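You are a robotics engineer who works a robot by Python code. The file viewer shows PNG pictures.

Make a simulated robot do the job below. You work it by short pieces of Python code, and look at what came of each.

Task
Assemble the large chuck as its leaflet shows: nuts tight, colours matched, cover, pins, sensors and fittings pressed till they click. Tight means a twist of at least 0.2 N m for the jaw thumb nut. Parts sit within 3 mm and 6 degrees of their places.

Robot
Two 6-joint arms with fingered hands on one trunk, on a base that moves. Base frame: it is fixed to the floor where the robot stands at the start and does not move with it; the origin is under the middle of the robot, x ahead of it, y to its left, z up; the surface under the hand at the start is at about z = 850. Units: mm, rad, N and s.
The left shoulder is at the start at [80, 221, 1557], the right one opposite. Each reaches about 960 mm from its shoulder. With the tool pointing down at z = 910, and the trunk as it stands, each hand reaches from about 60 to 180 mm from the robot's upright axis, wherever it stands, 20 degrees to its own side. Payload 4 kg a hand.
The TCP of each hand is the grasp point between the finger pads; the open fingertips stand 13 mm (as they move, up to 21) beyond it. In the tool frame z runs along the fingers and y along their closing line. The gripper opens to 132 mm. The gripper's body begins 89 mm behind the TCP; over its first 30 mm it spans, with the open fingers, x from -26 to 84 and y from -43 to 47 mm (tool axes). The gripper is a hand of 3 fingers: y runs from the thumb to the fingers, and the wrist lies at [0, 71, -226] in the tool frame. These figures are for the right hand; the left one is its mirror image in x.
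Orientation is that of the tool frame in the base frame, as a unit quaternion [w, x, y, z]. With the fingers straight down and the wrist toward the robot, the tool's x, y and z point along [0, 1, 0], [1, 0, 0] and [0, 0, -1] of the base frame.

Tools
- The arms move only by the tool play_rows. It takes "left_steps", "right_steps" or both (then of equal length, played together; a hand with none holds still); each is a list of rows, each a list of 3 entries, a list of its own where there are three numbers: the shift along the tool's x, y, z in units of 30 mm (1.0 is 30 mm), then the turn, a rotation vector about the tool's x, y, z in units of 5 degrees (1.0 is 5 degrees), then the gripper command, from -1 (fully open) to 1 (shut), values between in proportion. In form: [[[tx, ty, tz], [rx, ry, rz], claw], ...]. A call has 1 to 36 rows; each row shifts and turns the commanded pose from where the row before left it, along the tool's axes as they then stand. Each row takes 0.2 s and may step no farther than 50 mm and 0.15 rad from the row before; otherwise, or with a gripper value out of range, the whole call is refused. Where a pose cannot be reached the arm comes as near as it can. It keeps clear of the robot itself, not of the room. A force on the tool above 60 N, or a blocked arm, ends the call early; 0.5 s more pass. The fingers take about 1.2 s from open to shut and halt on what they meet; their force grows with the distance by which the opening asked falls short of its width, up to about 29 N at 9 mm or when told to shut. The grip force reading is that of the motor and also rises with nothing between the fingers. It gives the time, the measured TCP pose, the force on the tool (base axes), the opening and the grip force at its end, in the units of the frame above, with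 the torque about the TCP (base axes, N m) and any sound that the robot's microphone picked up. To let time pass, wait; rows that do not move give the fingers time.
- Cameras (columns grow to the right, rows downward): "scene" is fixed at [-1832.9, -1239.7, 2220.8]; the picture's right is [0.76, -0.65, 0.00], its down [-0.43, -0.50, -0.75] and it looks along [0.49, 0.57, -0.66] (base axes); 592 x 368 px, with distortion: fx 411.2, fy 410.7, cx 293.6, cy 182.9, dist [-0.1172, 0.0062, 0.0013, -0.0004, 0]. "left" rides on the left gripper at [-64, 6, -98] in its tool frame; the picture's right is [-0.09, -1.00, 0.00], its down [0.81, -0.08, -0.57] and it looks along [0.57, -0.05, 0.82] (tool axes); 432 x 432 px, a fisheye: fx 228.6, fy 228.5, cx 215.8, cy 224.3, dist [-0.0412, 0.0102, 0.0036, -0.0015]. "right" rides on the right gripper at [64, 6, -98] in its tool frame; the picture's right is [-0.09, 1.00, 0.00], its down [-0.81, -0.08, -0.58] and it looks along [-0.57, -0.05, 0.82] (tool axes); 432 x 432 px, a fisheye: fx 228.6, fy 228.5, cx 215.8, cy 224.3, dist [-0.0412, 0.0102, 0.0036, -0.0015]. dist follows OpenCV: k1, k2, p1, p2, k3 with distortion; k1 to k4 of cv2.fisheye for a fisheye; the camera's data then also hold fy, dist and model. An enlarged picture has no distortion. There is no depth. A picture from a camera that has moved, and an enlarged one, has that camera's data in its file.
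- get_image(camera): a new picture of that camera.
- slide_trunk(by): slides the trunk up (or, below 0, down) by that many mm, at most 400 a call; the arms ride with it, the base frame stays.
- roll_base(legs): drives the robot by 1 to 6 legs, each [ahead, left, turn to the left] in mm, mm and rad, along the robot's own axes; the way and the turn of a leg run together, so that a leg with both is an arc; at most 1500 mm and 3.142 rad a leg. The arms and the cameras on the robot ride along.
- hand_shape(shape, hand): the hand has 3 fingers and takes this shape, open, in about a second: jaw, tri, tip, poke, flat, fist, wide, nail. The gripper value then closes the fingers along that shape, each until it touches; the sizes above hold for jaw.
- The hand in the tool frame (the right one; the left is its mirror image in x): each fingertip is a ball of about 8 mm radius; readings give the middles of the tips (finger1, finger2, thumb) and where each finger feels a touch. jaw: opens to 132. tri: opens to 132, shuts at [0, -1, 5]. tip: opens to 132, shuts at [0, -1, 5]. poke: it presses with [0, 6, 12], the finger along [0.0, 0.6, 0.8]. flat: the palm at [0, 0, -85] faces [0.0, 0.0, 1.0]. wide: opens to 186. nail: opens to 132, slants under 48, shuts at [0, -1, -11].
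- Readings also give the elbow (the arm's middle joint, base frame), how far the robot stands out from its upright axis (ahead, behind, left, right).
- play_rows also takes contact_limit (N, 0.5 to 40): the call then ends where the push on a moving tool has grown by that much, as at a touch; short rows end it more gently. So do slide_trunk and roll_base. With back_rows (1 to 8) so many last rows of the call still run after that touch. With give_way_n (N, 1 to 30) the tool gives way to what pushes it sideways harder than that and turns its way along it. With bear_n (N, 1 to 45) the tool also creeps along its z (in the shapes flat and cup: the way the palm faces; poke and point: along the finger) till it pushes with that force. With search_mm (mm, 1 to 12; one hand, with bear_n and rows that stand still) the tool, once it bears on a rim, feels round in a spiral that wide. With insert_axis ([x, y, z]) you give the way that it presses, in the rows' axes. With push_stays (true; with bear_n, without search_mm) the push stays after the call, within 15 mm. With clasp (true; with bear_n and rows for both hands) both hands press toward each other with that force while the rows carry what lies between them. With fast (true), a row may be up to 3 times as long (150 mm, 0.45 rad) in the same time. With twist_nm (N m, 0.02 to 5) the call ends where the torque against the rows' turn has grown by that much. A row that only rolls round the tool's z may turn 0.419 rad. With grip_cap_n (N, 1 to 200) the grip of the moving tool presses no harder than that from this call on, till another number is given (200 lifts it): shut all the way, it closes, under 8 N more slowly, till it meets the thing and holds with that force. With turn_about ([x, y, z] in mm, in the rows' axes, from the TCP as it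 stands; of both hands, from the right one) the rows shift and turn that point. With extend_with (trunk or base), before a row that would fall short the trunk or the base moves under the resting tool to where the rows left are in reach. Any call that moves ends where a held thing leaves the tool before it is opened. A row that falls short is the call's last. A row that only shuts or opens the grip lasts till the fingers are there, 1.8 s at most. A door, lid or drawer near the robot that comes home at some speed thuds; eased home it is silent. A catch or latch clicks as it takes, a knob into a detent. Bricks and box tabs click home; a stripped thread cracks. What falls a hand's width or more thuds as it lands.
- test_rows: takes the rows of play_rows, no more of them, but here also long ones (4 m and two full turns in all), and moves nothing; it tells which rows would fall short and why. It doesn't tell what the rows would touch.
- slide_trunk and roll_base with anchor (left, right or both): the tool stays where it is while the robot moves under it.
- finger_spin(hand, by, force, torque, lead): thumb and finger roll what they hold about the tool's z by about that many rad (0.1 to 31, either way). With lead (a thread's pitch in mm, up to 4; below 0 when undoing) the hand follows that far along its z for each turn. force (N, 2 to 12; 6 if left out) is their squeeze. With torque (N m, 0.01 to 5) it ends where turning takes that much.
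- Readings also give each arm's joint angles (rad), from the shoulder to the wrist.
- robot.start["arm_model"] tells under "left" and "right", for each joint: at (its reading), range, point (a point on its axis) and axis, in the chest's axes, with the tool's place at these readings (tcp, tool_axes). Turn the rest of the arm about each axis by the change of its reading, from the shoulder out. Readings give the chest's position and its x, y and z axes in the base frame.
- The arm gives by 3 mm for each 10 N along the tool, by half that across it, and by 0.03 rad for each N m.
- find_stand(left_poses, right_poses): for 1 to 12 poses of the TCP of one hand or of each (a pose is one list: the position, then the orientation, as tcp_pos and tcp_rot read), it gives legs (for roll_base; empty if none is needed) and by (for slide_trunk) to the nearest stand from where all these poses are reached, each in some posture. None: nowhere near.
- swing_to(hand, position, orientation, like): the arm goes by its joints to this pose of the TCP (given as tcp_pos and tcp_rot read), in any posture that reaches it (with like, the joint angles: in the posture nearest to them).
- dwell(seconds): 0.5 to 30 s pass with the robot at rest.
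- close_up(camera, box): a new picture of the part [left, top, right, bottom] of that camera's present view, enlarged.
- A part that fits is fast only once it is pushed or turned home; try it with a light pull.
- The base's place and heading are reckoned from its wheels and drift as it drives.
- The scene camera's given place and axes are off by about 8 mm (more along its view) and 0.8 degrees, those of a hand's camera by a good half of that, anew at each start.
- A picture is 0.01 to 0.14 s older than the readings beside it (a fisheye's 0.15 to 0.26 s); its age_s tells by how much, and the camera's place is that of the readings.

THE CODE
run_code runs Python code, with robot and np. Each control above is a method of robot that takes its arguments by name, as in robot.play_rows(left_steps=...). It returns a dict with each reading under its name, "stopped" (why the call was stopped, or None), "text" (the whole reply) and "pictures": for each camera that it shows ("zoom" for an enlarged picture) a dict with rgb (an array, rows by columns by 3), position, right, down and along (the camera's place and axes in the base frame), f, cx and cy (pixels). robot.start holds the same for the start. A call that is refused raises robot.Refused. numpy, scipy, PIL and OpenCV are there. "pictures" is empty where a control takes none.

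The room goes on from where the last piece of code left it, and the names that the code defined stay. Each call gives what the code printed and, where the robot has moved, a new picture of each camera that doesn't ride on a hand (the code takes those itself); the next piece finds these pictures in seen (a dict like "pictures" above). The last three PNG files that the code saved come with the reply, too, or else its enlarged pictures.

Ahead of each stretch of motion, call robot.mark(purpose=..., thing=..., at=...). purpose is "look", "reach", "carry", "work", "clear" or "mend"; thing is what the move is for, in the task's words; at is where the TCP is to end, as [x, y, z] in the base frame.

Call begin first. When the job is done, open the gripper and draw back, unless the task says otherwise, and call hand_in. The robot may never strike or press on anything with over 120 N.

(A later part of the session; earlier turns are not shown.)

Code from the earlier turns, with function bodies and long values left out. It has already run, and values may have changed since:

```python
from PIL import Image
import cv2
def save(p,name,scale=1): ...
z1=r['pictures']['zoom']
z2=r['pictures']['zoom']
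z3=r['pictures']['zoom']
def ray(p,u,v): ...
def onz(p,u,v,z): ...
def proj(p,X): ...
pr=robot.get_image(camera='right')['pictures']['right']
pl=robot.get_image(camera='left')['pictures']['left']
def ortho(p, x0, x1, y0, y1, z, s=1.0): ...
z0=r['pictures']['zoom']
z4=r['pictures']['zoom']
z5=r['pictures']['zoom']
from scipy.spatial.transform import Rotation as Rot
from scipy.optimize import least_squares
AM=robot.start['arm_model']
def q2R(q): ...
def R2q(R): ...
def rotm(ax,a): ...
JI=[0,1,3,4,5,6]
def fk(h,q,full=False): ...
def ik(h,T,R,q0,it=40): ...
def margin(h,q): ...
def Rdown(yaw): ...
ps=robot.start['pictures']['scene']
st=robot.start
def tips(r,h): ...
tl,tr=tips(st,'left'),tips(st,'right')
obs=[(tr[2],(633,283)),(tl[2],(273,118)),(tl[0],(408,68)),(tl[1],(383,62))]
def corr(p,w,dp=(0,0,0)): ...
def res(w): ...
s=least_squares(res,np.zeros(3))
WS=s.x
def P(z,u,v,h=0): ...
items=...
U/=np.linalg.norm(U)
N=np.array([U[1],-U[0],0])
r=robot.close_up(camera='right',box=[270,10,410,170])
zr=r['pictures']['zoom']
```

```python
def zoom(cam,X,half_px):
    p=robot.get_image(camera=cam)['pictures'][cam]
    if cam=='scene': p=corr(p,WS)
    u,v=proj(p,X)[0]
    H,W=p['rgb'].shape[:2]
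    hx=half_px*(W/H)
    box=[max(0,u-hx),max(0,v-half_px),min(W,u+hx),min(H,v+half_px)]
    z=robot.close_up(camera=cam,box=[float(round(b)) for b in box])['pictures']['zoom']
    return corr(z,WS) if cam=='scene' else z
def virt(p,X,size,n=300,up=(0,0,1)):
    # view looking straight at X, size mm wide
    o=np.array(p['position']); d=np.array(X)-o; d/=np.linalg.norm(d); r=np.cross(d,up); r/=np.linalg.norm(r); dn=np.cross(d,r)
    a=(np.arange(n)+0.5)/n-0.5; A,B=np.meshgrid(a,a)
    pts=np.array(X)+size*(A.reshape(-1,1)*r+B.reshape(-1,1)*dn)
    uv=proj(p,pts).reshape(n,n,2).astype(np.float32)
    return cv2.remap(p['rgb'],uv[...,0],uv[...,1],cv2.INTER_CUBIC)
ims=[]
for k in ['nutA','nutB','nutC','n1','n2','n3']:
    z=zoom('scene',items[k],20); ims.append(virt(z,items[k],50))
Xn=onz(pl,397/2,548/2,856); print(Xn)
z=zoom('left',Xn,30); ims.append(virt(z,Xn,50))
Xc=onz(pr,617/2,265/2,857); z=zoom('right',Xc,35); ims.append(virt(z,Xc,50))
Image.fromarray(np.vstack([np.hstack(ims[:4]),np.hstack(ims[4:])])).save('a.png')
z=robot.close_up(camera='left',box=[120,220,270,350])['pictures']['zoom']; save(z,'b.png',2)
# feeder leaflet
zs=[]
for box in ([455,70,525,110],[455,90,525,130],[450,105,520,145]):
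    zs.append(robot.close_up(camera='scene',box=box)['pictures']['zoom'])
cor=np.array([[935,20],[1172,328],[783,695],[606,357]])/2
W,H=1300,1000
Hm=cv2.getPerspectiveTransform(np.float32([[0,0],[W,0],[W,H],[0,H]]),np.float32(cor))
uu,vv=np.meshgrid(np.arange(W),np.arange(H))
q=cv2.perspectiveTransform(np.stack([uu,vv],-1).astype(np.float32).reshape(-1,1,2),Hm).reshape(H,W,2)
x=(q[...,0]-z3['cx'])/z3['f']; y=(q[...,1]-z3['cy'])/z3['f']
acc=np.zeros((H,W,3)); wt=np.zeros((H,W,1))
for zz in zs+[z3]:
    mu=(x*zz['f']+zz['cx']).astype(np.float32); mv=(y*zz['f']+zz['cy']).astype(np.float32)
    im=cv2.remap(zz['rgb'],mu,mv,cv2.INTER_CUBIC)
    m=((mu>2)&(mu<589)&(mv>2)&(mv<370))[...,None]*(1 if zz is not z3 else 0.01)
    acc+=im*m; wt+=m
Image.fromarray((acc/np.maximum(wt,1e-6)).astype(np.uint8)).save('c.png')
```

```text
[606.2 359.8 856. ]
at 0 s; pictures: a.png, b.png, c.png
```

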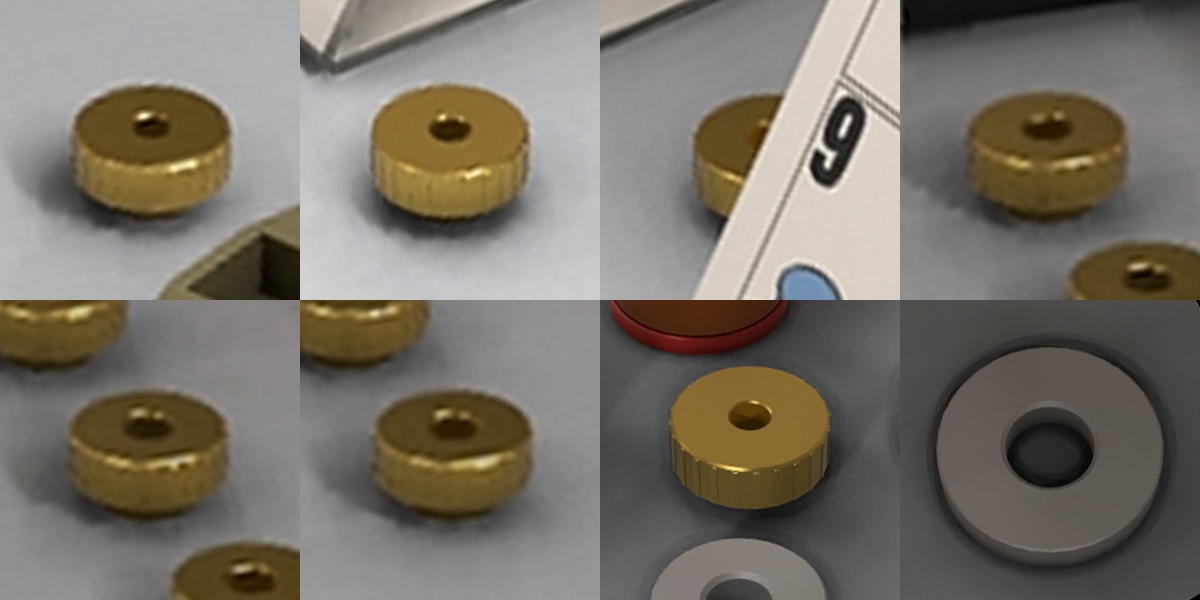

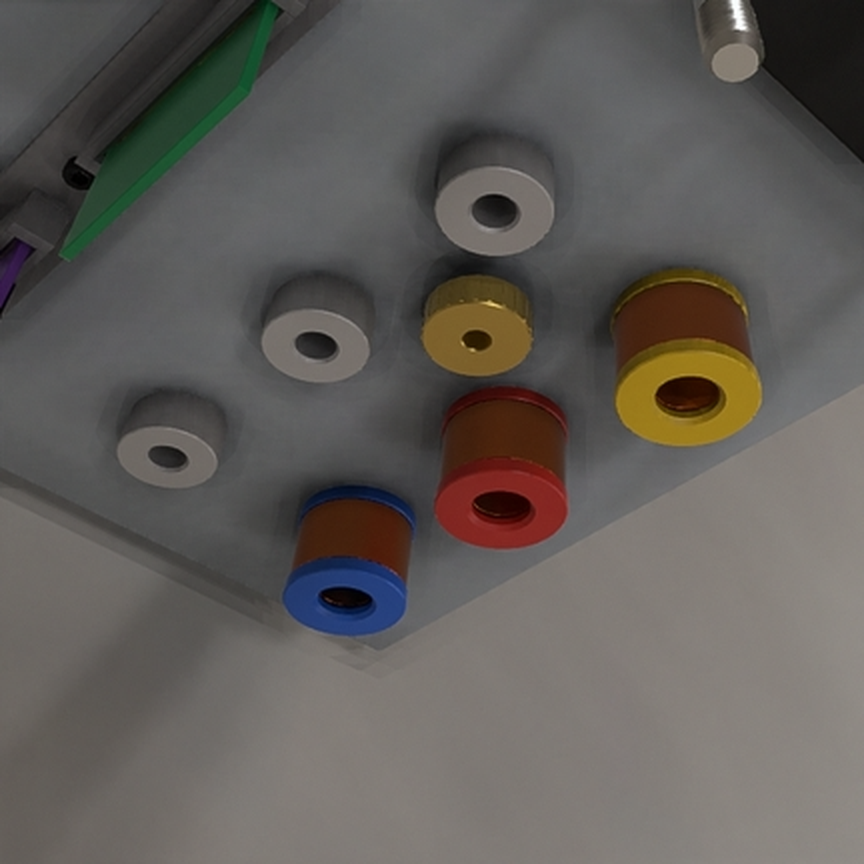

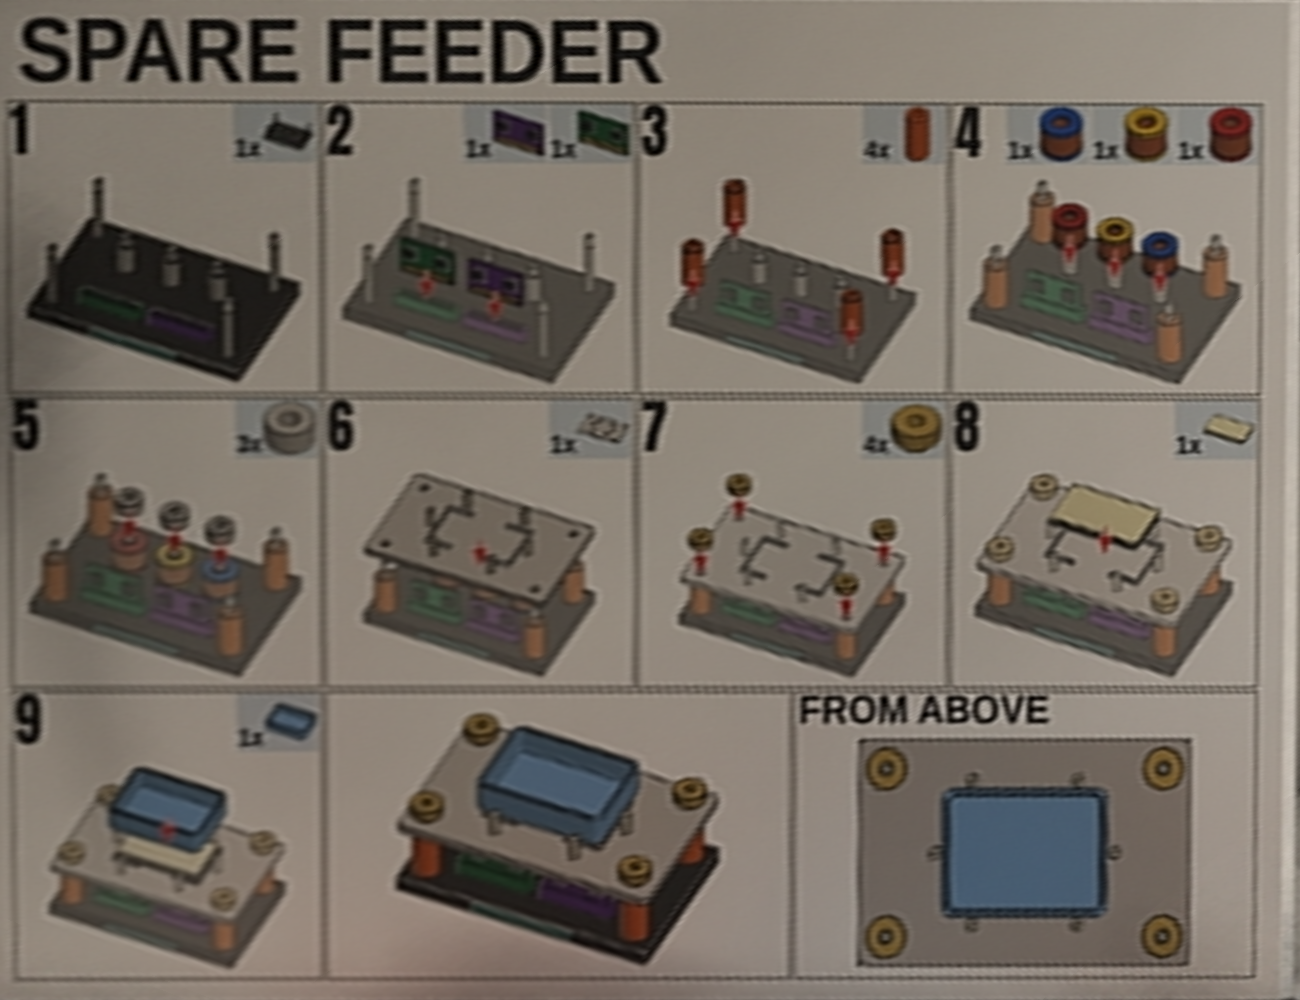

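```python
import time
from scipy import ndimage as ndi
LAST=dict(robot.start)
def pose(h,r=None):
    r=r or LAST; return np.array(r[h+'_tcp_pos'],float),q2R(r[h+'_tcp_rot'])
t0=time.time(); r=robot.close_up(camera='right',box=[280,100,340,160]); print(time.time()-t0, r.keys(), r['text'])
z=r['pictures']['zoom']; np.set_printoptions(precision=4); print({k:v for k,v in z.items() if k!='rgb'})
for h,p in (('right',pr),('left',pl)):
    T,R=pose(h); print(h,R.T@(p['position']-T),R.T@p['right'],R.T@p['down'],R.T@p['along'], LAST[h+'_tcp_rot'])
np.set_printoptions(precision=1)
print(robot.start['text'])
def reach(h,X,yaws,cz=1557,base=(0,0,0),q0=None):
    Rb=rotm([0,0,1],base[2]); c=np.array([base[0],base[1],cz])+Rb@np.array([6,0,0.]); out=[]
    for yaw in yaws:
        best=-9; bq=None
        for s in ([0,.6,0,1,0.5,-1.5,1.5],[0,.6,0,1,-.5,-1.5,-1.5],[0,.6,0,1,0,-1.9,0],[0,.6,0,1,1,-1,-2.3],[0,.6,0,1,-1,-1,2.3]):
            q,e=ik(h,Rb.T@(np.array(X)-c),Rb.T@Rdown(yaw),s)
            if e<1e-3 and margin(h,q)>best: best=margin(h,q); bq=q
        out.append((yaw,round(best,2)))
    return out
for cz in (1557,1500,1450):
    print(cz,'R piston',reach('right',[697,0,885],range(-150,181,30),cz))
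    print(cz,'L cover',reach('left',[664,-70,860],range(-150,181,30),cz))
```

```text
0.9570491313934326 dict_keys(['stopped', 'text', '4.63 times; it has an f, cx and cy of its own', 'pictures']) 4.63 times; it has an f, cx and cy of its own
{'position': array([ 589.4,  -28.8, 1040.4]), 'right': array([ 0.9957, -0.0926, -0.0006]), 'down': array([-0.0753, -0.8141,  0.5758]), 'along': array([-0.0538, -0.5733, -0.8176]), 'f': 1059.0, 'cx': -316.5, 'cy': 749.0, 'age_s': 0.193}
right [ 63.638    5.262  -97.5176] [-0.0926  0.9957 -0.0009] [-0.8133 -0.0761 -0.5768] [-0.5745 -0.0526  0.8169] [-0.001, 0.707, 0.707, 0.0]
left [-63.1388   4.8612 -98.1178] [-0.0941 -0.9956  0.0002] [ 0.8142 -0.0771 -0.5754] [ 0.5729 -0.054   0.8179] [0.0, 0.707, 0.707, -0.001]
time_s: 0.0
left_tcp_pos: [599.9, 221.3, 941.1]
left_tcp_rot: [0.0, 0.707, 0.707, -0.001]
left_wrist_force: [0.0, -0.6, -0.1]
left_ft_torque: [-0.01, 0.01, 0.01]
left_finger_gap: 131.8
left_finger_force: 0.1
left_shape: jaw
left_fingertips: [[-11.7, 74.2, 4.3], [11.9, 74.0, 4.9], [0.4, -75.5, 4.4]]
left_joint angles: [0.0, 0.679, 0.0, 0.649, 0.0, -2.023, 0.0]
left_elbow: [342.9, 219.6, 1288.9]
right_tcp_pos: [584.0, -92.3, 942.8]
right_tcp_rot: [-0.001, 0.707, 0.707, 0.0]
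right_wrist_force: [-0.1, -0.4, -0.3]
right_ft_torque: [0.02, 0.02, 0.05]
right_finger_gap: 132.0
right_finger_force: 0.2
right_shape: jaw
right_fingertips: [[11.7, 74.0, 5.5], [-11.8, 73.8, 5.0], [-0.1, -74.4, 4.3]]
right_joint angles: [-0.222, 0.663, 0.0, 0.681, 0.157, -2.021, 0.239]
right_elbow: [334.1, -165.4, 1284.7]
trunk travel left (down, up): [-809.0, 31.0]
robot x, y, heading: [-0.4, -2.5, 0.003]
stands out: [727.0, 290.0, 293.0, 306.0]
chest position: [6.3, 1.0, 1556.8]
chest axes: [[1.0, 0.0, -0.0035], [0.0, 1.0, -0.0004], [0.0035, 0.0004, 1.0]]
1557 R piston [(-150, -9), (-120, -9), (-90, -9), (-60, -9), (-30, -9), (0, -9), (30, -9), (60, -9), (90, -9), (120, -9), (150, -9), (180, -9)]
1557 L cover [(-150, -9), (-120, -9), (-90, -9), (-60, -9), (-30, -9), (0, -9), (30, -9), (60, -9), (90, -9), (120, -9), (150, -9), (180, -9)]
1500 R piston [(-150, np.float64(0.19)), (-120, np.float64(0.37)), (-90, -9), (-60, -9), (-30, -9), (0, -9), (30, -9), (60, -9), (90, -9), (120, -9), (150, -9), (180, np.float64(0.47))]
1500 L cover [(-150, -9), (-120, -9), (-90, -9), (-60, -9), (-30, -9), (0, -9), (30, -9), (60, -9), (90, -9), (120, -9), (150, np.float64(-0.01)), (180, np.float64(0.24))]
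1450 R piston [(-150, np.float64(0.13)), (-120, np.float64(0.75)), (-90, np.float64(0.29)), (-60, -9), (-30, -9), (0, -9), (30, -9), (60, -9), (90, -9), (120, -9), (150, np.float64(0.67)), (180, np.float64(0.37))]
1450 L cover [(-150, np.float64(0.42)), (-120, -9), (-90, -9), (-60, -9), (-30, -9), (0, -9), (30, -9), (60, -9), (90, -9), (120, np.float64(0.69)), (150, np.float64(-0.04)), (180, np.float64(0.58))]
at 0 s; pictures: 038_zoom.png
```

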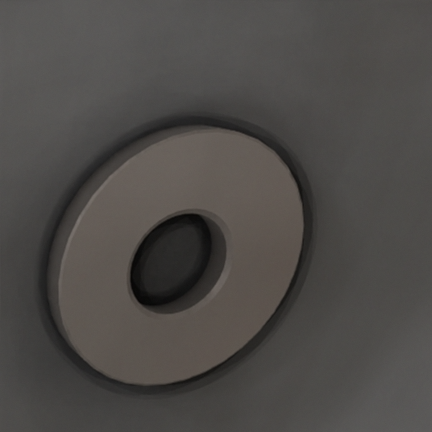

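```python
import pickle
YAW={'left':0.,'right':0.}; GAP={'left':132.,'right':132.}
def decomp(R,near):
    z=R[:,2]; ax=np.cross([0,0,-1.],z); s=np.linalg.norm(ax); t=ax/s*np.arctan2(s,-z[2]) if s>1e-9 else np.zeros(3)
    R0=Rot.from_rotvec(-t).as_matrix()@R; yaw=np.degrees(np.arctan2(R0[1,1],R0[0,1])); yaw+=360*round((near-yaw)/360)
    return yaw,np.degrees(t[:2])
def comp(yaw,t=(0,0)): return Rot.from_rotvec(np.radians([t[0],t[1],0])).as_matrix()@Rdown(yaw)
def state(h):
    T,R=pose(h); y,t=decomp(R,YAW[h]); return np.r_[T,y,t,GAP[h]]
def W(X,yaw,gap,t=(0,0)): return np.r_[X,yaw,t,gap].astype(float)
def cost(d,v): return np.maximum.reduce([np.linalg.norm(d[...,:3],axis=-1)/v,np.linalg.norm(d[...,3:6],axis=-1)/8.2,np.abs(d[...,6])/22])
def dense(wps,v,rnd):
    wps=[np.array(w,float) for w in wps]; pts=[wps[0]]
    for i in range(1,len(wps)-1):
        a,b,c=wps[i-1],wps[i],wps[i+1]
        la=max(np.linalg.norm((b-a)[:3]),1e-6); lc=max(np.linalg.norm((c-b)[:3]),1e-6)
        p=b+(a-b)*min(0.5,rnd/la); q=b+(c-b)*min(0.5,rnd/lc)
        for t in np.linspace(0,1,12): pts.append((1-t)**2*p+2*t*(1-t)*b+t*t*q)
    pts.append(wps[-1]); pts=np.array(pts); s=np.r_[0,np.cumsum(cost(np.diff(pts,axis=0),v)+1e-9)]
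    return pts,s
def nrows(s): return max(1,int(np.ceil(s[-1]+ (1.0 if s[-1]>1.5 else 0))))
def sample(pts,s,n):
    w=np.ones(n)
    if n>=3: w[0]=0.55; w[-1]=0.45
    t=np.r_[0,np.cumsum(w)]/w.sum()*s[-1]
    return np.stack([np.interp(t,s,pts[:,k]) for k in range(7)],1)
def torows(S):
    rows=[]
    for a,b in zip(S[:-1],S[1:]):
        Ra,Rb=comp(a[3],a[4:6]),comp(b[3],b[4:6])
        rows.append([(Ra.T@(b[:3]-a[:3])/30).tolist(),(np.degrees(Rot.from_matrix(Ra.T@Rb).as_rotvec())/5).tolist(),float(np.clip(1-2*b[6]/132,-1,1))])
    return rows
def show(r,hs=('left','right')):
    print('t',r.get('time_s'),'stopped:',r.get('stopped'))
    known=('time_s','left_','right_','trunk travel','robot x','stands out','chest ')
    for l in r['text'].split('\n'):
        if not l.startswith(known): print('  >',l)
    for h in hs:
        s=state(h); print(' ',h,'pos',s[:3],'yaw %.1f'%s[3],'tilt',s[4:6],'F',LAST[h+'_wrist_force'],'M',LAST[h+'_ft_torque'],'gap',LAST[h+'_finger_gap'],'gf',LAST[h+'_finger_force'])
        print('     tips',LAST[h+'_fingertips'],'q',LAST[h+'_joint angles'],{k:v for k,v in r.items() if k.startswith(h) and 'touch' in k})
def upd(r,hs=('left','right'),quiet=False):
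    LAST.update({k:v for k,v in r.items() if k!='pictures'})
    for h in ('left','right'): YAW[h]=state(h)[3]
    if not quiet: show(r,hs)
    return r
def plan(v=40,rnd=30,**hw):
    D={h:dense([state(h)]+list(w),v,rnd) for h,w in hw.items()}
    n=max(nrows(s) for p,s in D.values())
    return {h:sample(p,s,n) for h,(p,s) in D.items()}
def go(v=40,rnd=30,test=False,opts=None,quiet=False,**hw):
    S=plan(v,rnd,**hw); n=len(next(iter(S.values())))-1
    if test:
        for i in range(0,n,36):
            kw={h+'_steps':torows(np.vstack([s[:1],s[i+1:i+37]])) for h,s in S.items()}
            print(n,'rows:',robot.test_rows(**kw)['text'])
        return S
    for i in range(0,n,36):
        r=robot.play_rows(**{h+'_steps':torows(s[i:i+37]) for h,s in S.items()},**(opts or {}))
        for h,s in S.items(): GAP[h]=s[min(i+36,n),6]; YAW[h]=s[min(i+36,n),3] if not r['stopped'] else YAW[h]
        upd(r,tuple(S),quiet)
        if r['stopped']: break
    return r
# ---- measuring
CAL={'left':np.zeros(6),'right':np.zeros(6)}   # camera-frame rotation (rad), shift (mm)
def cal(p,c=None):
    c=CAL[p['cam']] if c is None else c
    R0=np.stack([p['raw'][k] for k in('right','down','along')],1); R=R0@Rot.from_rotvec(c[:3]).as_matrix()
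    q=dict(p); q['right'],q['down'],q['along']=R.T; q['position']=p['raw']['position']+R0@c[3:]; return q
def tag(p,cam):
    p=dict(p); p['cam']=cam; p['raw']={k:np.array(p[k],float) for k in('position','right','down','along')}; p['tcp']=pose(cam); p['t']=LAST['time_s']; return cal(p)
FULL={}
def full(cam):
    FULL[cam]=tag(robot.get_image(camera=cam)['pictures'][cam],cam); return FULL[cam]
def zm(cam,X,size):
    p=FULL.get(cam)
    if p is None or p['t']!=LAST['time_s']: p=full(cam)
    p=cal(p); X=np.array(X,float); u,v=proj(p,X)[0]; hp=max(14,p['f']*size/2/np.linalg.norm(X-p['position']))
    box=[max(0,u-hp),max(0,v-hp),min(432,u+hp),min(432,v+hp)]
    return tag(robot.close_up(camera=cam,box=[int(round(b)) for b in box])['pictures']['zoom'],cam)
def top(p,X,size,n=400,yaw=0):
    # picture of the level plane through X; up = heading yaw
    a=np.radians(yaw); upv=np.array([np.cos(a),np.sin(a),0]); rv=np.array([np.sin(a),-np.cos(a),0])
    g=((np.arange(n)+0.5)/n-0.5)*size; A,B=np.meshgrid(g,g)
    uv=proj(p,np.array(X)+A.reshape(-1,1)*rv-B.reshape(-1,1)*upv).reshape(n,n,2).astype(np.float32)
    return cv2.remap(p['rgb'],uv[...,0],uv[...,1],cv2.INTER_CUBIC)
def fitcirc(p,X,r,dr=1.5,arc=None,sign=0,it=3,fixr=False):
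    X=np.array(X,float); img=ndi.gaussian_filter(p['rgb'].astype(np.float32),(0.8,0.8,0))
    ang=np.radians(np.arange(0,360,4) if arc is None else np.arange(arc[0],arc[1],3)); e=np.stack([np.cos(ang),np.sin(ang),0*ang],1)
    for k in range(it):
        rs=r+np.linspace(-dr,dr,61)
        uv=proj(p,(X+rs[None,:,None]*e[:,None,:]).reshape(-1,3)).reshape(len(ang),61,2).astype(np.float32)
        pf=cv2.remap(img,uv[...,0],uv[...,1],cv2.INTER_LINEAR); g=ndi.gaussian_filter1d(pf,1.5,axis=1,order=1)
        sc=np.linalg.norm(g,axis=2) if sign==0 else sign*g.sum(2)
        j=sc[:,2:-2].argmax(1)+2; pts=X[:2]+rs[j][:,None]*e[:,:2]
        f=lambda c:np.linalg.norm(pts-c[:2],axis=1)-(r if fixr else c[2])
        s=least_squares(f,np.r_[X[:2],r],loss='cauchy',f_scale=0.12); X[:2]=s.x[:2]; r=r if fixr else s.x[2]; dr=max(dr*0.6,0.5)
    return X,r,float(np.median(np.abs(s.fun)))
def tile(ims,name,cols=3):
    while len(ims)%cols: ims=ims+[np.zeros_like(ims[0])]
    Image.fromarray(np.vstack([np.hstack(ims[i:i+cols]) for i in range(0,len(ims),cols)])).save(name)
def bright(im):
    m=np.percentile(im,99.5); return np.clip(im*(235/max(m,60)),0,255).astype(np.uint8)
def topc(p,X,size,circ=(),n=400,yaw=0):
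    im=bright(top(p,X,size,n,yaw)).copy(); a=np.radians(yaw); upv=np.array([np.cos(a),np.sin(a),0]); rv=np.array([np.sin(a),-np.cos(a),0])
    for C,r in circ:
        d=np.array(C)-X; c=((d@rv/size+0.5)*n-0.5,(-d@upv/size+0.5)*n-0.5)
        for t in range(0,360,15): cv2.circle(im,(int(round(c[0]+r/size*n*np.cos(np.radians(t)))),int(round(c[1]+r/size*n*np.sin(np.radians(t))))),1,(255,0,255),-1)
    cv2.drawMarker(im,(n//2,n//2),(0,255,0),cv2.MARKER_CROSS,10,1)
    return im
OBS=[]  # (name, picture, u, v)
def note(name,p,X): OBS.append((name,p,proj(p,X)[0]))
Z0={}; ims=[]
for nm,cam,X,r_ in [('cover','right',onz(pr,617/2,265/2,860),18),('fh1','right',[587,-22.2,856],4.5),('fh2','right',[504.3,49.9,856],4.5),('rod','right',onz(pr,729/2,114/2,895),5),
                 ('fh3','left',[630.9,189.9,856],4.5),('fh4','left',[714.5,118.7,856],4.5),('red','left',onz(pl,603/2,350/2,860),19),('yel','left',onz(pl,682/2,287/2,860),19),('nutD','left',onz(pl,396/2,556/2,864),12.5)]:
    z=zm(cam,X,r_*2+25); C,rr,e=fitcirc(z,X,r_,2.0); Z0[nm]=(z,C,rr); print(nm,C,round(rr,2),round(e,2)); ims.append(topc(z,C,r_*2+20,[(C,rr)]))
tile(ims,'a.png')
S=go(test=True,right=[W([630,-25,1000],25,132),W([690,0,1090],150,132)],left=[W([590,221,1000],30,132),W([600,221,1090],120,132)])
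```

```text
cover [663.8 -69.6 860. ] 18.61 0.04
fh1 [587.1 -22.4 856. ] 4.94 0.02
fh2 [504.5  49.6 856. ] 5.07 0.04
rod [696.  -0. 895.] 6.68 0.1
fh3 [630.4 189.6 856. ] 4.52 0.14
fh4 [714.2 118.9 856. ] 5.12 0.02
red [522.9 222.5 860. ] 19.34 0.29
yel [490.  186.7 860. ] 20.5 0.2
nutD [606.2 358.8 864. ] 12.94 0.11
20 rows: left hand would fall short: row 1, 2, 3, 4, 5, 6, 7, 8, 9, 10, 11, 13 (row 1: joint 5 at its end (1 is at the shoulder); short by 7.0 mm and 0.052 rad; another posture of the arm reaches the last pose; with extend_with the robot looks for a place from which the rows are in reach)
right hand would fall short: row 3, 4 (row 3: the arm is stretched; short by 9.0 mm and 0.035 rad; another posture of the arm reaches the last pose; with extend_with the robot looks for a place from which the rows are in reach)
left fingertips at the last pose, as now bent (base frame): [[572.0, 291.0, 1087.0], [551.0, 279.0, 1087.0], [636.0, 156.0, 1088.0]]
right fingertips at the last pose, as now bent (base frame): [[618.0, 27.0, 1086.0], [630.0, 47.0, 1086.0], [753.0, -38.0, 1087.0]]
at 0 s; pictures: scene, a.png
```

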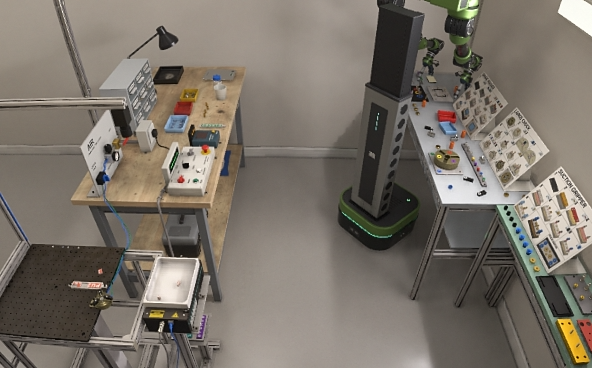

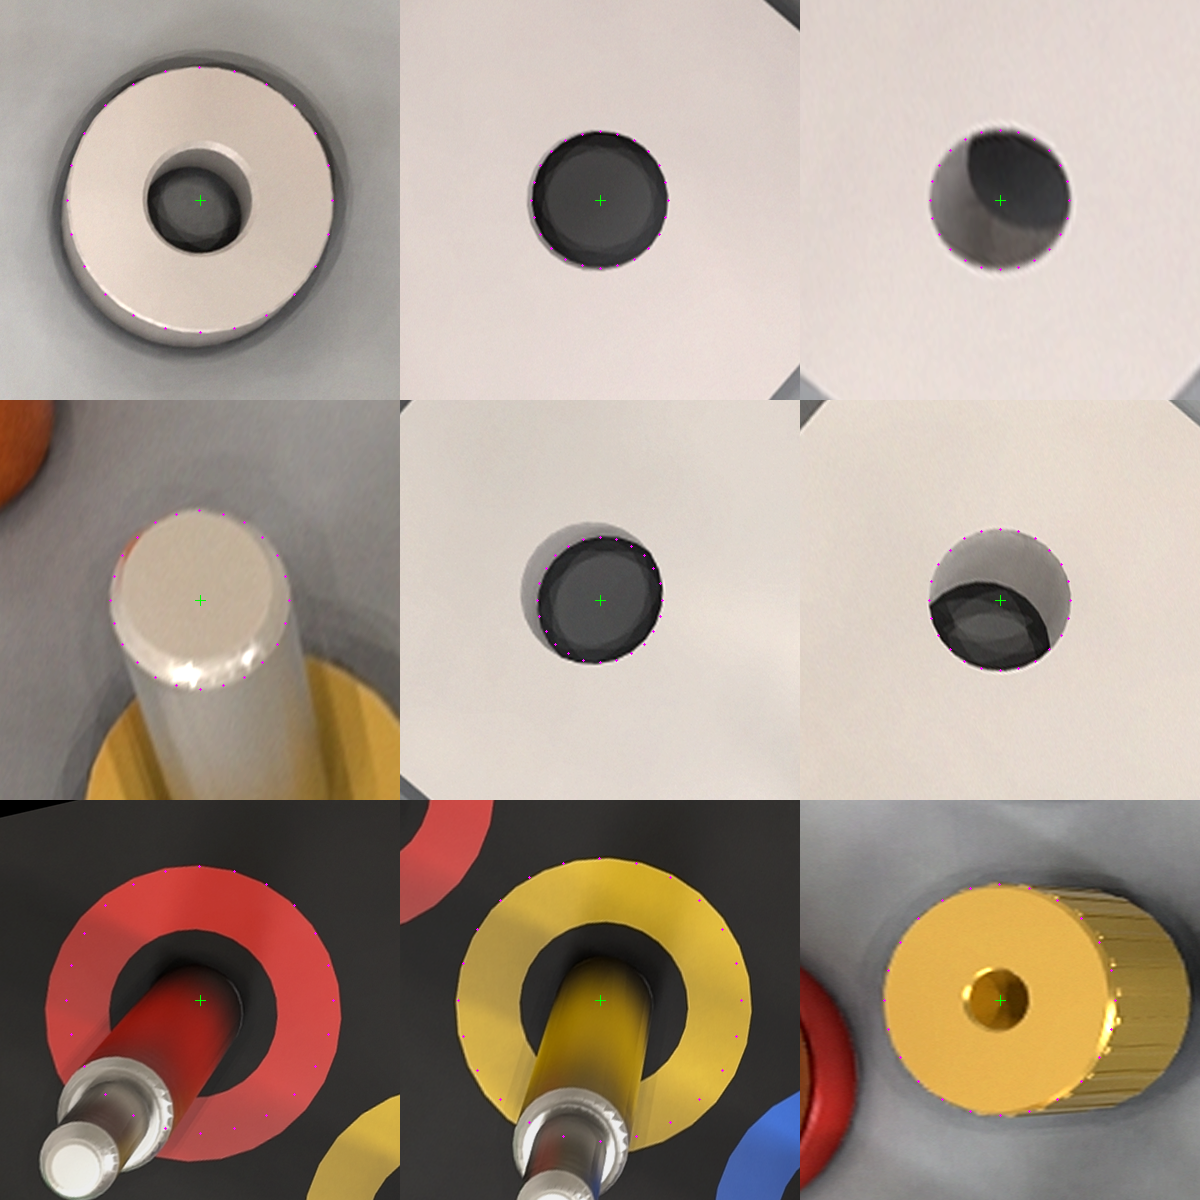

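```python
ims=[]
for nm,d,r_,dr,arc in [('fh3',(0.5,0.5),5.05,0.35,None),('red',(-1.9,1.0),21.4,1.0,None),('yel',(-0.9,-0.6),21.4,1.0,None),('rod',(0.5,0.1),5.7,0.5,None)]:
    z,C,_=Z0[nm]; C,rr,e=fitcirc(z,C+[d[0],d[1],0],r_,dr,arc,it=2 if nm!='fh3' else 1); Z0[nm]=(z,C,rr); print(nm,C,round(rr,2),round(e,2)); ims.append(topc(z,C,r_*2+20,[(C,rr)]))
z=zm('right',[697,0,865],70); C,rr,e=fitcirc(z,[697,0,862],16,2.5); Z0['pdisc']=(z,C,rr); print(C,rr,e); ims.append(topc(z,C,70,[(C,rr)])); ims.append(bright(virt(z,[697,0,870],70,400)))
tile(ims,'a.png')
for nm in Z0: note(nm,Z0[nm][0],Z0[nm][1])
S=go(test=True,right=[W([612,-20,1010],25,132,(0,-9)),W([655,0,1070],90,132,(0,-5)),W([690,0,1090],150,132)],left=[W([585,221,975],35,132,(0,-10)),W([590,221,1040],80,132,(0,-6)),W([600,221,1090],120,132)])
```

```text
fh3 [630.9 190.2 856. ] 5.13 0.02
red [520.9 223.4 860. ] 21.37 0.05
yel [489.1 186.1 860. ] 21.38 0.05
rod [697.    0.2 895. ] 5.65 0.07
[697.9   0.5 862. ] 16.574181720118403 0.4084394382020644
20 rows: left hand would fall short: row 1, 2, 3, 4, 5, 6, 7, 8, 9, 10, 11, 12, 14 (row 1: joint 5 at its end (1 is at the shoulder); short by 4.0 mm and 0.052 rad; another posture of the arm reaches the last pose; with extend_with the robot looks for a place from which the rows are in reach)
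right hand would fall short: row 1, 2, 3 (row 1: joint 5 at its end (1 is at the shoulder); short by 9.0 mm and 0.035 rad; another posture of the arm reaches the last pose; with extend_with the robot looks for a place from which the rows are in reach)
left fingertips at the last pose, as now bent (base frame): [[572.0, 290.0, 1087.0], [551.0, 278.0, 1087.0], [636.0, 155.0, 1087.0]]
right fingertips at the last pose, as now bent (base frame): [[618.0, 27.0, 1086.0], [630.0, 47.0, 1086.0], [753.0, -38.0, 1087.0]]
at 0 s; pictures: scene, a.png
```

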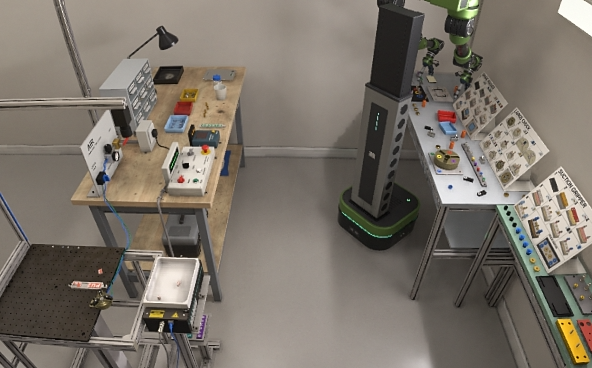

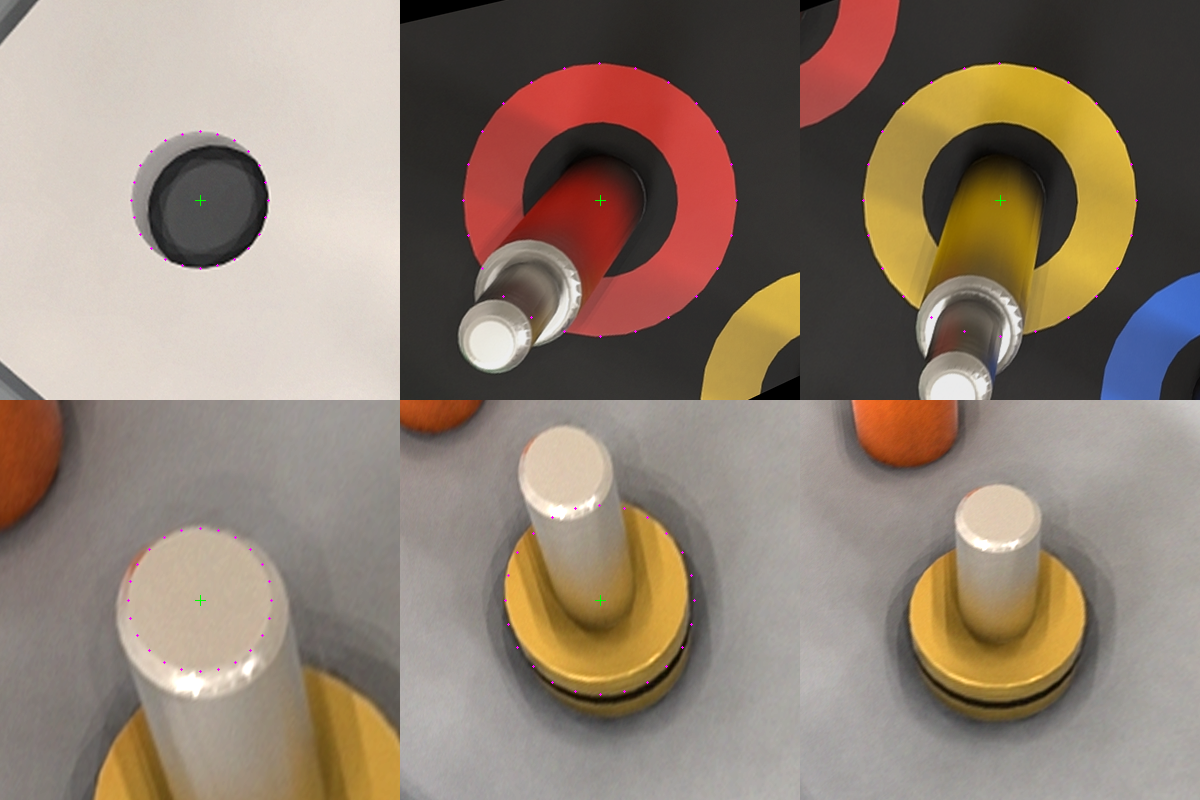

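```python
def chest():
    return np.array(LAST['chest position'],float),np.array(LAST['chest axes'],float).T
def qpath(h,S,dz=0,pr_=True):
    c,Rc=chest(); c=c+[0,0,dz]; q=np.array(LAST[h+'_joint angles']); out=[]
    for s in S:
        q,e=ik(h,Rc.T@(s[:3]-c),Rc.T@comp(s[3],s[4:6]),q); out.append(np.r_[q[JI],e,margin(h,q)])
    out=np.array(out)
    if pr_:
        with np.printoptions(precision=2): print(h); print(out)
    return out
wr=[W([612,-30,995],22,132,(0,-14)),W([650,0,1065],85,132,(0,-10)),W([690,0,1090],150,132)]
wl=[W([585,221,960],25,132,(0,-14)),W([590,221,1030],75,132,(0,-15)),W([600,221,1090],125,132)]
S=go(test=True,right=wr,left=wl)
for h in S: qpath(h,S[h])
```

```text
20 rows: left hand would fall short: row 1, 2, 3, 4, 5, 6, 7, 8, 9, 10 (row 1: joint 5 at its end (1 is at the shoulder); short by 4.0 mm and 0.052 rad; another posture of the arm reaches the last pose; with extend_with the robot looks for a place from which the rows are in reach)
right hand would fall short: row 1, 2, 4 (row 1: joint 5 at its end (1 is at the shoulder); short by 8.0 mm and 0.035 rad; another posture of the arm reaches the last pose; with extend_with the robot looks for a place from which the rows are in reach)
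left fingertips at the last pose, as now bent (base frame): [[566.0, 288.0, 1087.0], [547.0, 274.0, 1087.0], [642.0, 159.0, 1088.0]]
right fingertips at the last pose, as now bent (base frame): [[618.0, 27.0, 1086.0], [630.0, 47.0, 1086.0], [753.0, -38.0, 1087.0]]
right
[[-0.22  0.68  0.63  0.16 -2.    0.23  0.    0.01]
 [-0.25  0.66  0.72  0.12 -2.02  0.2   0.   -0.02]
 [-0.3   0.62  0.85  0.05 -2.05  0.13  0.   -0.04]
 [-0.35  0.6   0.93 -0.03 -2.05  0.05  0.   -0.05]
 [-0.38  0.61  0.95 -0.12 -2.06 -0.06  0.   -0.05]
 [-0.41  0.63  0.95 -0.22 -2.06 -0.19  0.   -0.05]
 [-0.43  0.64  0.95 -0.31 -2.06 -0.33  0.   -0.05]
 [-0.44  0.66  0.94 -0.39 -2.04 -0.47  0.   -0.04]
 [-0.46  0.67  0.94 -0.47 -2.02 -0.61  0.   -0.01]
 [-0.47  0.68  0.95 -0.55 -1.99 -0.75  0.    0.02]
 [-0.48  0.68  0.96 -0.61 -1.95 -0.89  0.    0.06]
 [-0.49  0.68  0.97 -0.66 -1.9  -1.03  0.    0.1 ]
 [-0.49  0.68  0.99 -0.7  -1.85 -1.16  0.    0.16]
 [-0.49  0.68  1.   -0.73 -1.79 -1.3   0.    0.22]
 [-0.49  0.68  1.02 -0.74 -1.72 -1.43  0.    0.29]
 [-0.49  0.67  1.04 -0.74 -1.65 -1.56  0.    0.36]
 [-0.48  0.67  1.06 -0.73 -1.58 -1.7   0.    0.43]
 [-0.47  0.67  1.07 -0.7  -1.51 -1.83  0.    0.49]
 [-0.46  0.66  1.09 -0.66 -1.45 -1.97  0.    0.56]
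 [-0.44  0.67  1.1  -0.6  -1.38 -2.11  0.    0.62]
 [-0.44  0.67  1.1  -0.57 -1.36 -2.18  0.    0.65]]
left
[[ 0.    0.7   0.6   0.   -2.   -0.    0.    0.01]
 [ 0.01  0.64  0.73  0.04 -2.03  0.05  0.   -0.02]
 [ 0.02  0.55  0.9   0.1  -2.06  0.16  0.   -0.05]
 [ 0.03  0.48  1.04  0.17 -2.05  0.26  0.   -0.05]
 [ 0.05  0.42  1.15  0.24 -2.04  0.36  0.   -0.04]
 [ 0.06  0.39  1.23  0.32 -2.03  0.47  0.   -0.02]
 [ 0.08  0.36  1.29  0.39 -2.01  0.58  0.   -0.  ]
 [ 0.09  0.34  1.34  0.45 -1.99  0.7   0.    0.02]
 [ 0.11  0.32  1.39  0.52 -1.97  0.82  0.    0.04]
 [ 0.12  0.31  1.43  0.57 -1.94  0.93  0.    0.07]
 [ 0.13  0.29  1.47  0.62 -1.9   1.05  0.    0.1 ]
 [ 0.14  0.28  1.51  0.66 -1.87  1.16  0.    0.14]
 [ 0.14  0.28  1.54  0.7  -1.83  1.28  0.    0.18]
 [ 0.15  0.28  1.56  0.72 -1.79  1.4   0.    0.21]
 [ 0.15  0.28  1.59  0.73 -1.76  1.52  0.    0.25]
 [ 0.15  0.28  1.6   0.73 -1.72  1.65  0.    0.28]
 [ 0.14  0.29  1.62  0.72 -1.69  1.77  0.    0.32]
 [ 0.14  0.29  1.63  0.7  -1.66  1.9   0.    0.35]
 [ 0.13  0.3   1.65  0.67 -1.63  2.02  0.    0.37]
 [ 0.12  0.31  1.66  0.62 -1.61  2.15  0.    0.4 ]
 [ 0.12  0.32  1.67  0.6  -1.6   2.2   0.    0.41]]
at 0 s; pictures: scene
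```

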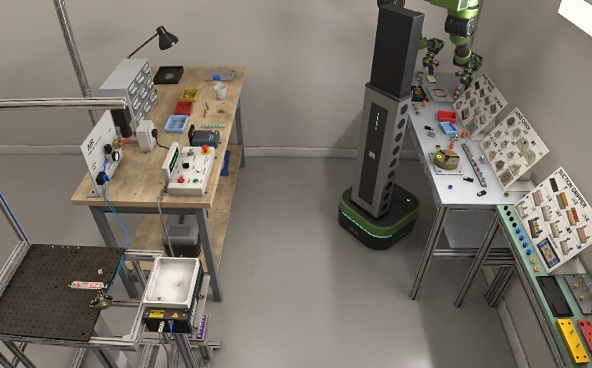

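```python
wr=[W([632,-40,985],22,132,(0,-17)),W([665,0,1060],85,132,(0,-12)),W([690,0,1090],150,132)]
wl=[W([640,221,975],22,132,(0,-16)),W([640,221,1040],75,132,(0,-14)),W([610,221,1090],125,132)]
S=go(test=True,right=wr,left=wl)
for h in S: print(np.round(qpath(h,S[h],pr_=False)[:,[2,4]].T,2).tolist())
```

```text
21 rows: left hand would fall short: row 2 (row 2: joint 5 at its end (1 is at the shoulder); short by 13.0 mm and 0.122 rad; another posture of the arm reaches the last pose; with extend_with the robot looks for a place from which the rows are in reach)
left fingertips at the last pose, as now bent (base frame): [[576.0, 288.0, 1087.0], [557.0, 274.0, 1087.0], [652.0, 159.0, 1088.0]]
right fingertips at the last pose, as now bent (base frame): [[618.0, 27.0, 1086.0], [630.0, 47.0, 1086.0], [753.0, -38.0, 1087.0]]
[[0.63, 0.7, 0.8, 0.87, 0.89, 0.89, 0.89, 0.88, 0.88, 0.88, 0.89, 0.91, 0.92, 0.94, 0.96, 0.99, 1.01, 1.03, 1.06, 1.08, 1.09, 1.1], [-2.0, -2.01, -2.0, -1.99, -1.98, -1.97, -1.97, -1.97, -1.95, -1.94, -1.91, -1.87, -1.83, -1.78, -1.73, -1.67, -1.61, -1.55, -1.49, -1.43, -1.38, -1.36]]
[[0.6, 0.68, 0.81, 0.91, 0.98, 1.04, 1.09, 1.14, 1.18, 1.22, 1.26, 1.3, 1.34, 1.38, 1.42, 1.45, 1.49, 1.52, 1.55, 1.58, 1.61, 1.63], [-2.0, -2.01, -2.01, -2.0, -1.99, -1.97, -1.96, -1.95, -1.93, -1.91, -1.89, -1.86, -1.83, -1.8, -1.76, -1.73, -1.7, -1.67, -1.64, -1.62, -1.6, -1.59]]
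at 0 s; pictures: scene
```

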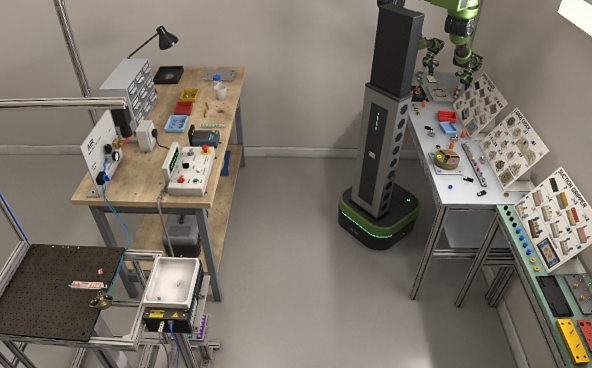

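```python
wl=[W([646,221,975],22,132,(0,-18)),W([640,221,1040],75,132,(0,-14)),W([610,221,1090],125,132)]
S=plan(right=wr,left=wl); tt=robot.test_rows(**{h+'_steps':torows(s) for h,s in S.items()})['text']; print(tt)
if 'fall short' not in tt:
    robot.mark(purpose='reach',thing='piston',at=[690,0,980])
    go(right=wr,left=wl)
    upd(robot.slide_trunk(by=-110))
    save(full('right'),'right.png',2); save(full('left'),'left.png',2)
```

```text
every row is in reach
left fingertips at the last pose, as now bent (base frame): [[576.0, 288.0, 1087.0], [556.0, 274.0, 1087.0], [652.0, 159.0, 1088.0]]
right fingertips at the last pose, as now bent (base frame): [[618.0, 27.0, 1086.0], [630.0, 47.0, 1086.0], [753.0, -38.0, 1087.0]]
t 5.5 stopped: None
  > left joints allow a turn about the tool's z of: [0.698, -0.698]
  > right joints allow a turn about the tool's z of: [1.047, -0.698]
  right pos [ 686.9   -0.2 1089.7] yaw 150.0 tilt [-0.  -0.2] F [-0.1, -0.1, -0.1] M [-0.01, -0.01, 0.01] gap 132.0 gf 0.0
     tips [[11.7, 74.0, 5.5], [-11.8, 73.8, 5.0], [-0.1, -74.4, 4.3]] q [-0.44, 0.648, 0.0, 1.141, -0.571, -1.374, -2.183] {}
  left pos [ 608.5  221.  1091.6] yaw 125.2 tilt [0.2 0.1] F [-0.2, -0.4, 0.0] M [0.02, -0.02, -0.02] gap 131.8 gf 0.0
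     tips [[-11.7, 74.2, 4.3], [11.9, 74.0, 4.9], [0.4, -75.5, 4.4]] q [0.115, 0.337, 0.0, 1.651, 0.599, -1.599, 2.204] {}
t 7.5 stopped: None
  left pos [609.5 221.2 981.3] yaw 125.0 tilt [0.1 0. ] F [-0.4, -0.7, -0.4] M [0.02, 0.0, 0.03] gap 131.8 gf 0.0
     tips [[-11.7, 74.2, 4.3], [11.9, 74.0, 4.9], [0.4, -75.5, 4.4]] q [0.117, 0.339, 0.0, 1.648, 0.599, -1.599, 2.203] {}
  right pos [686.7   0.2 981.8] yaw 150.0 tilt [-0.  -0.2] F [-0.2, 0.1, -0.4] M [0.05, 0.01, 0.0] gap 132.0 gf 0.1
     tips [[11.7, 74.0, 5.5], [-11.8, 73.8, 5.0], [-0.1, -74.4, 4.3]] q [-0.44, 0.649, 0.0, 1.141, -0.571, -1.374, -2.183] {}
at 8 s; pictures: scene, right.png, left.png
```

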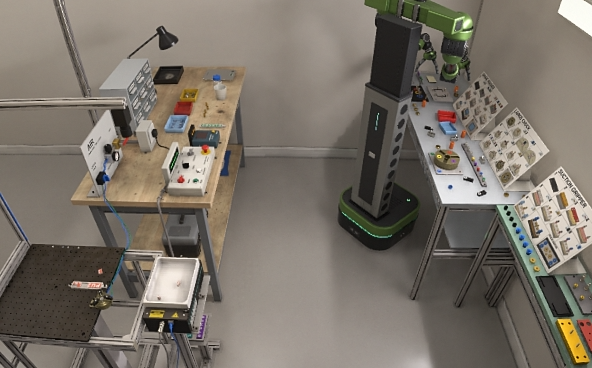

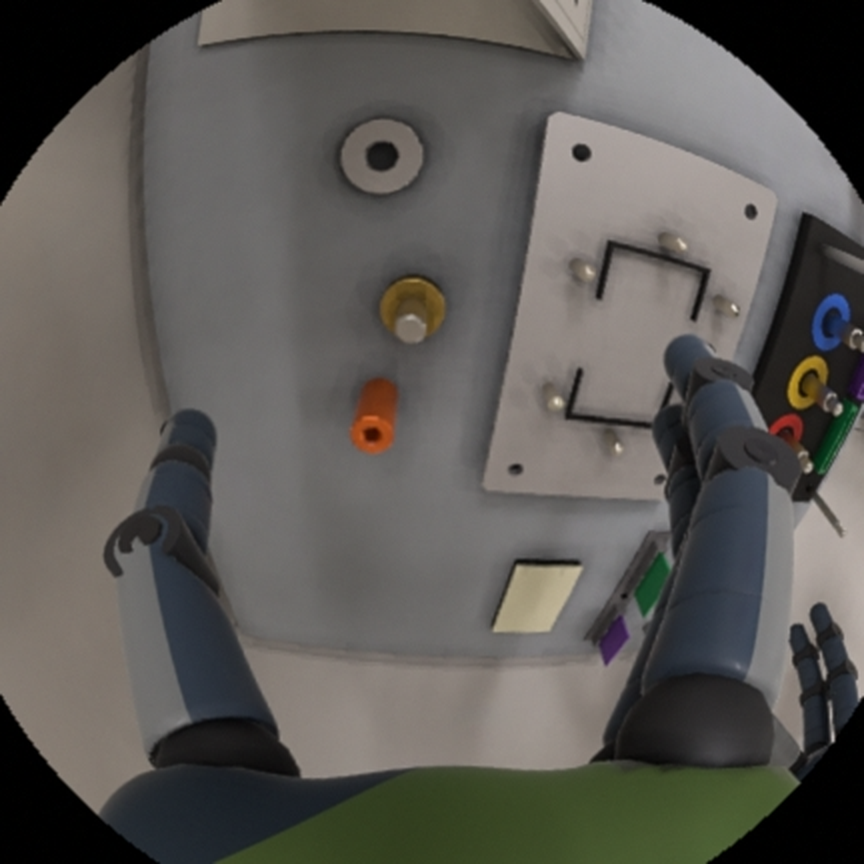

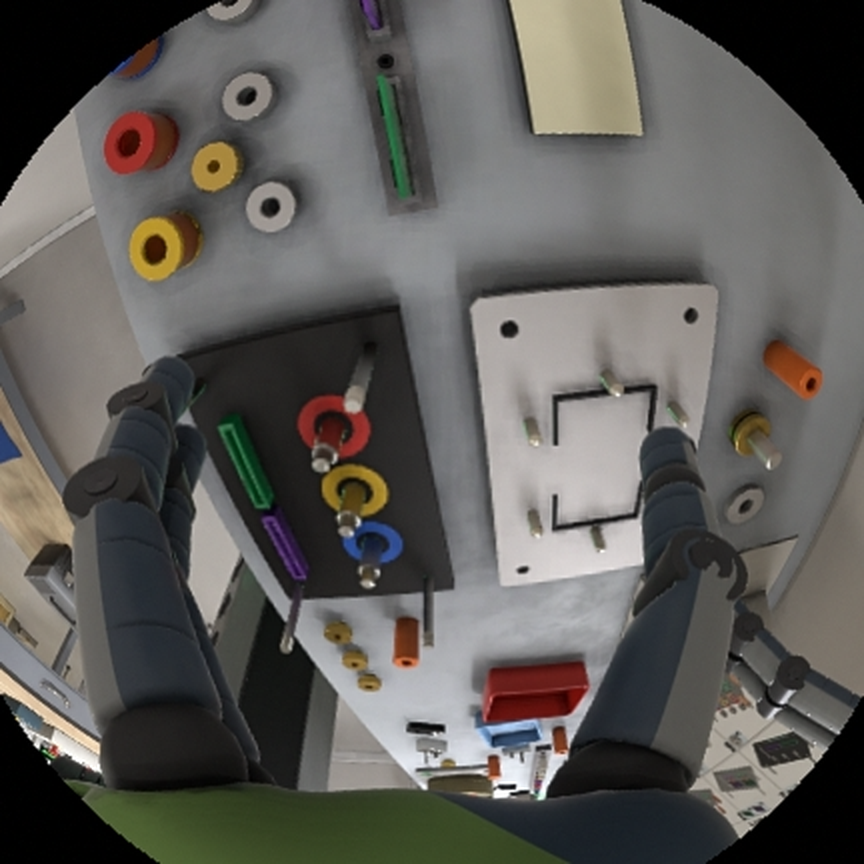

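```python
def hough(p,X,r,rng=8,step=0.25,arc=None,rtol=0.06):
    # coarse search for a circle of radius r near X on the level plane
    size=2*(r*(1+rtol)+rng)+2; n=int(size/step); im=top(p,X,n*step,n).astype(np.float32); im=ndi.gaussian_filter(im,(0.8,0.8,0))
    gy=np.gradient(im,axis=0); gx=np.gradient(im,axis=1); best=(-1,)
    ang=np.radians(np.arange(0,360,6) if arc is None else np.arange(arc[0],arc[1],4)); k=int(rng/step); c=n//2
    for rr in r*np.linspace(1-rtol,1+rtol,5):
        acc=np.zeros((2*k+1,2*k+1))
        for a in ang:
            dx,dy=-np.sin(a),-np.cos(a); i=c+int(round(dy*rr/step)); j=c+int(round(dx*rr/step))
            g=gx[i-k:i+k+1,j-k:j+k+1]*dx+gy[i-k:i+k+1,j-k:j+k+1]*dy
            acc+=np.minimum(np.linalg.norm(g,axis=2),14)**0.6
        m=acc.max()
        if m>best[0]: i,j=np.unravel_index(acc.argmax(),acc.shape); best=(m,rr,i-k,j-k)
    off=(c+0.5-n/2)*step
    return np.array(X,float)+[-best[2]*step-off,-best[3]*step-off,0],best[1]
def meas(cam,X,r,rng=8,arc=None,dr=0.5,rtol=0.06,size=None,z=None):
    z=z or zm(cam,X,size or (2*r+2*rng+12)); C,rr=hough(z,X,r,rng,arc=arc,rtol=rtol); C,rr,e=fitcirc(z,C,rr,dr,arc,it=2)
    return z,C,rr,e
def measall(lst,name='a.png',cols=4,n=300):
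    ims=[]; out={}
    for nm,cam,X,r_,*kw in lst:
        z,C,rr,e=meas(cam,X,r_,**(kw[0] if kw else {})); out[(nm,cam)]=(z,C,rr); print(nm,cam,C,round(rr,2),round(e,2))
        im=topc(z,C,r_*2+16,[(C,rr)],n); cv2.putText(im,nm+' '+cam[0],(4,16),0,0.55,(0,0,255),2); ims.append(im)
    tile(ims,name,cols); return out
lst=[(nm,'right',Z0[nm][1],Z0[nm][2]) for nm in ('cover','fh1','fh2','rod','fh4','yel')]+[(nm,'left',Z0[nm][1],Z0[nm][2]) for nm in ('fh3','fh4','fh2','red','yel','nutD','cover','rod')]
M1=measall(lst)
```

```text
cover right [664.  -74.3 860. ] 18.79 0.03
fh1 right [583.  -25.2 856. ] 5.03 0.02
fh2 right [502.2  45.2 856. ] 5.0 0.02
rod right [696.7  -3.2 895. ] 6.16 0.1
fh4 right [708.1 118.1 856. ] 4.99 0.03
yel right [489.4 179.4 860. ] 20.96 0.06
fh3 left [634.2 198.3 856. ] 4.81 0.23
fh4 left [720.4 125.2 856. ] 5.2 0.22
fh2 left [498.3  57.6 856. ] 4.85 0.23
red left [513.4 215.2 860. ] 21.31 0.05
yel left [481.5 178.  860. ] 21.35 0.04
nutD left [599.9 352.9 864. ] 12.54 0.03
cover left [661.1 -68.9 860. ] 18.99 0.09
rod left [694.2   2.4 895. ] 5.97 0.08
at 8 s; pictures: a.png
```

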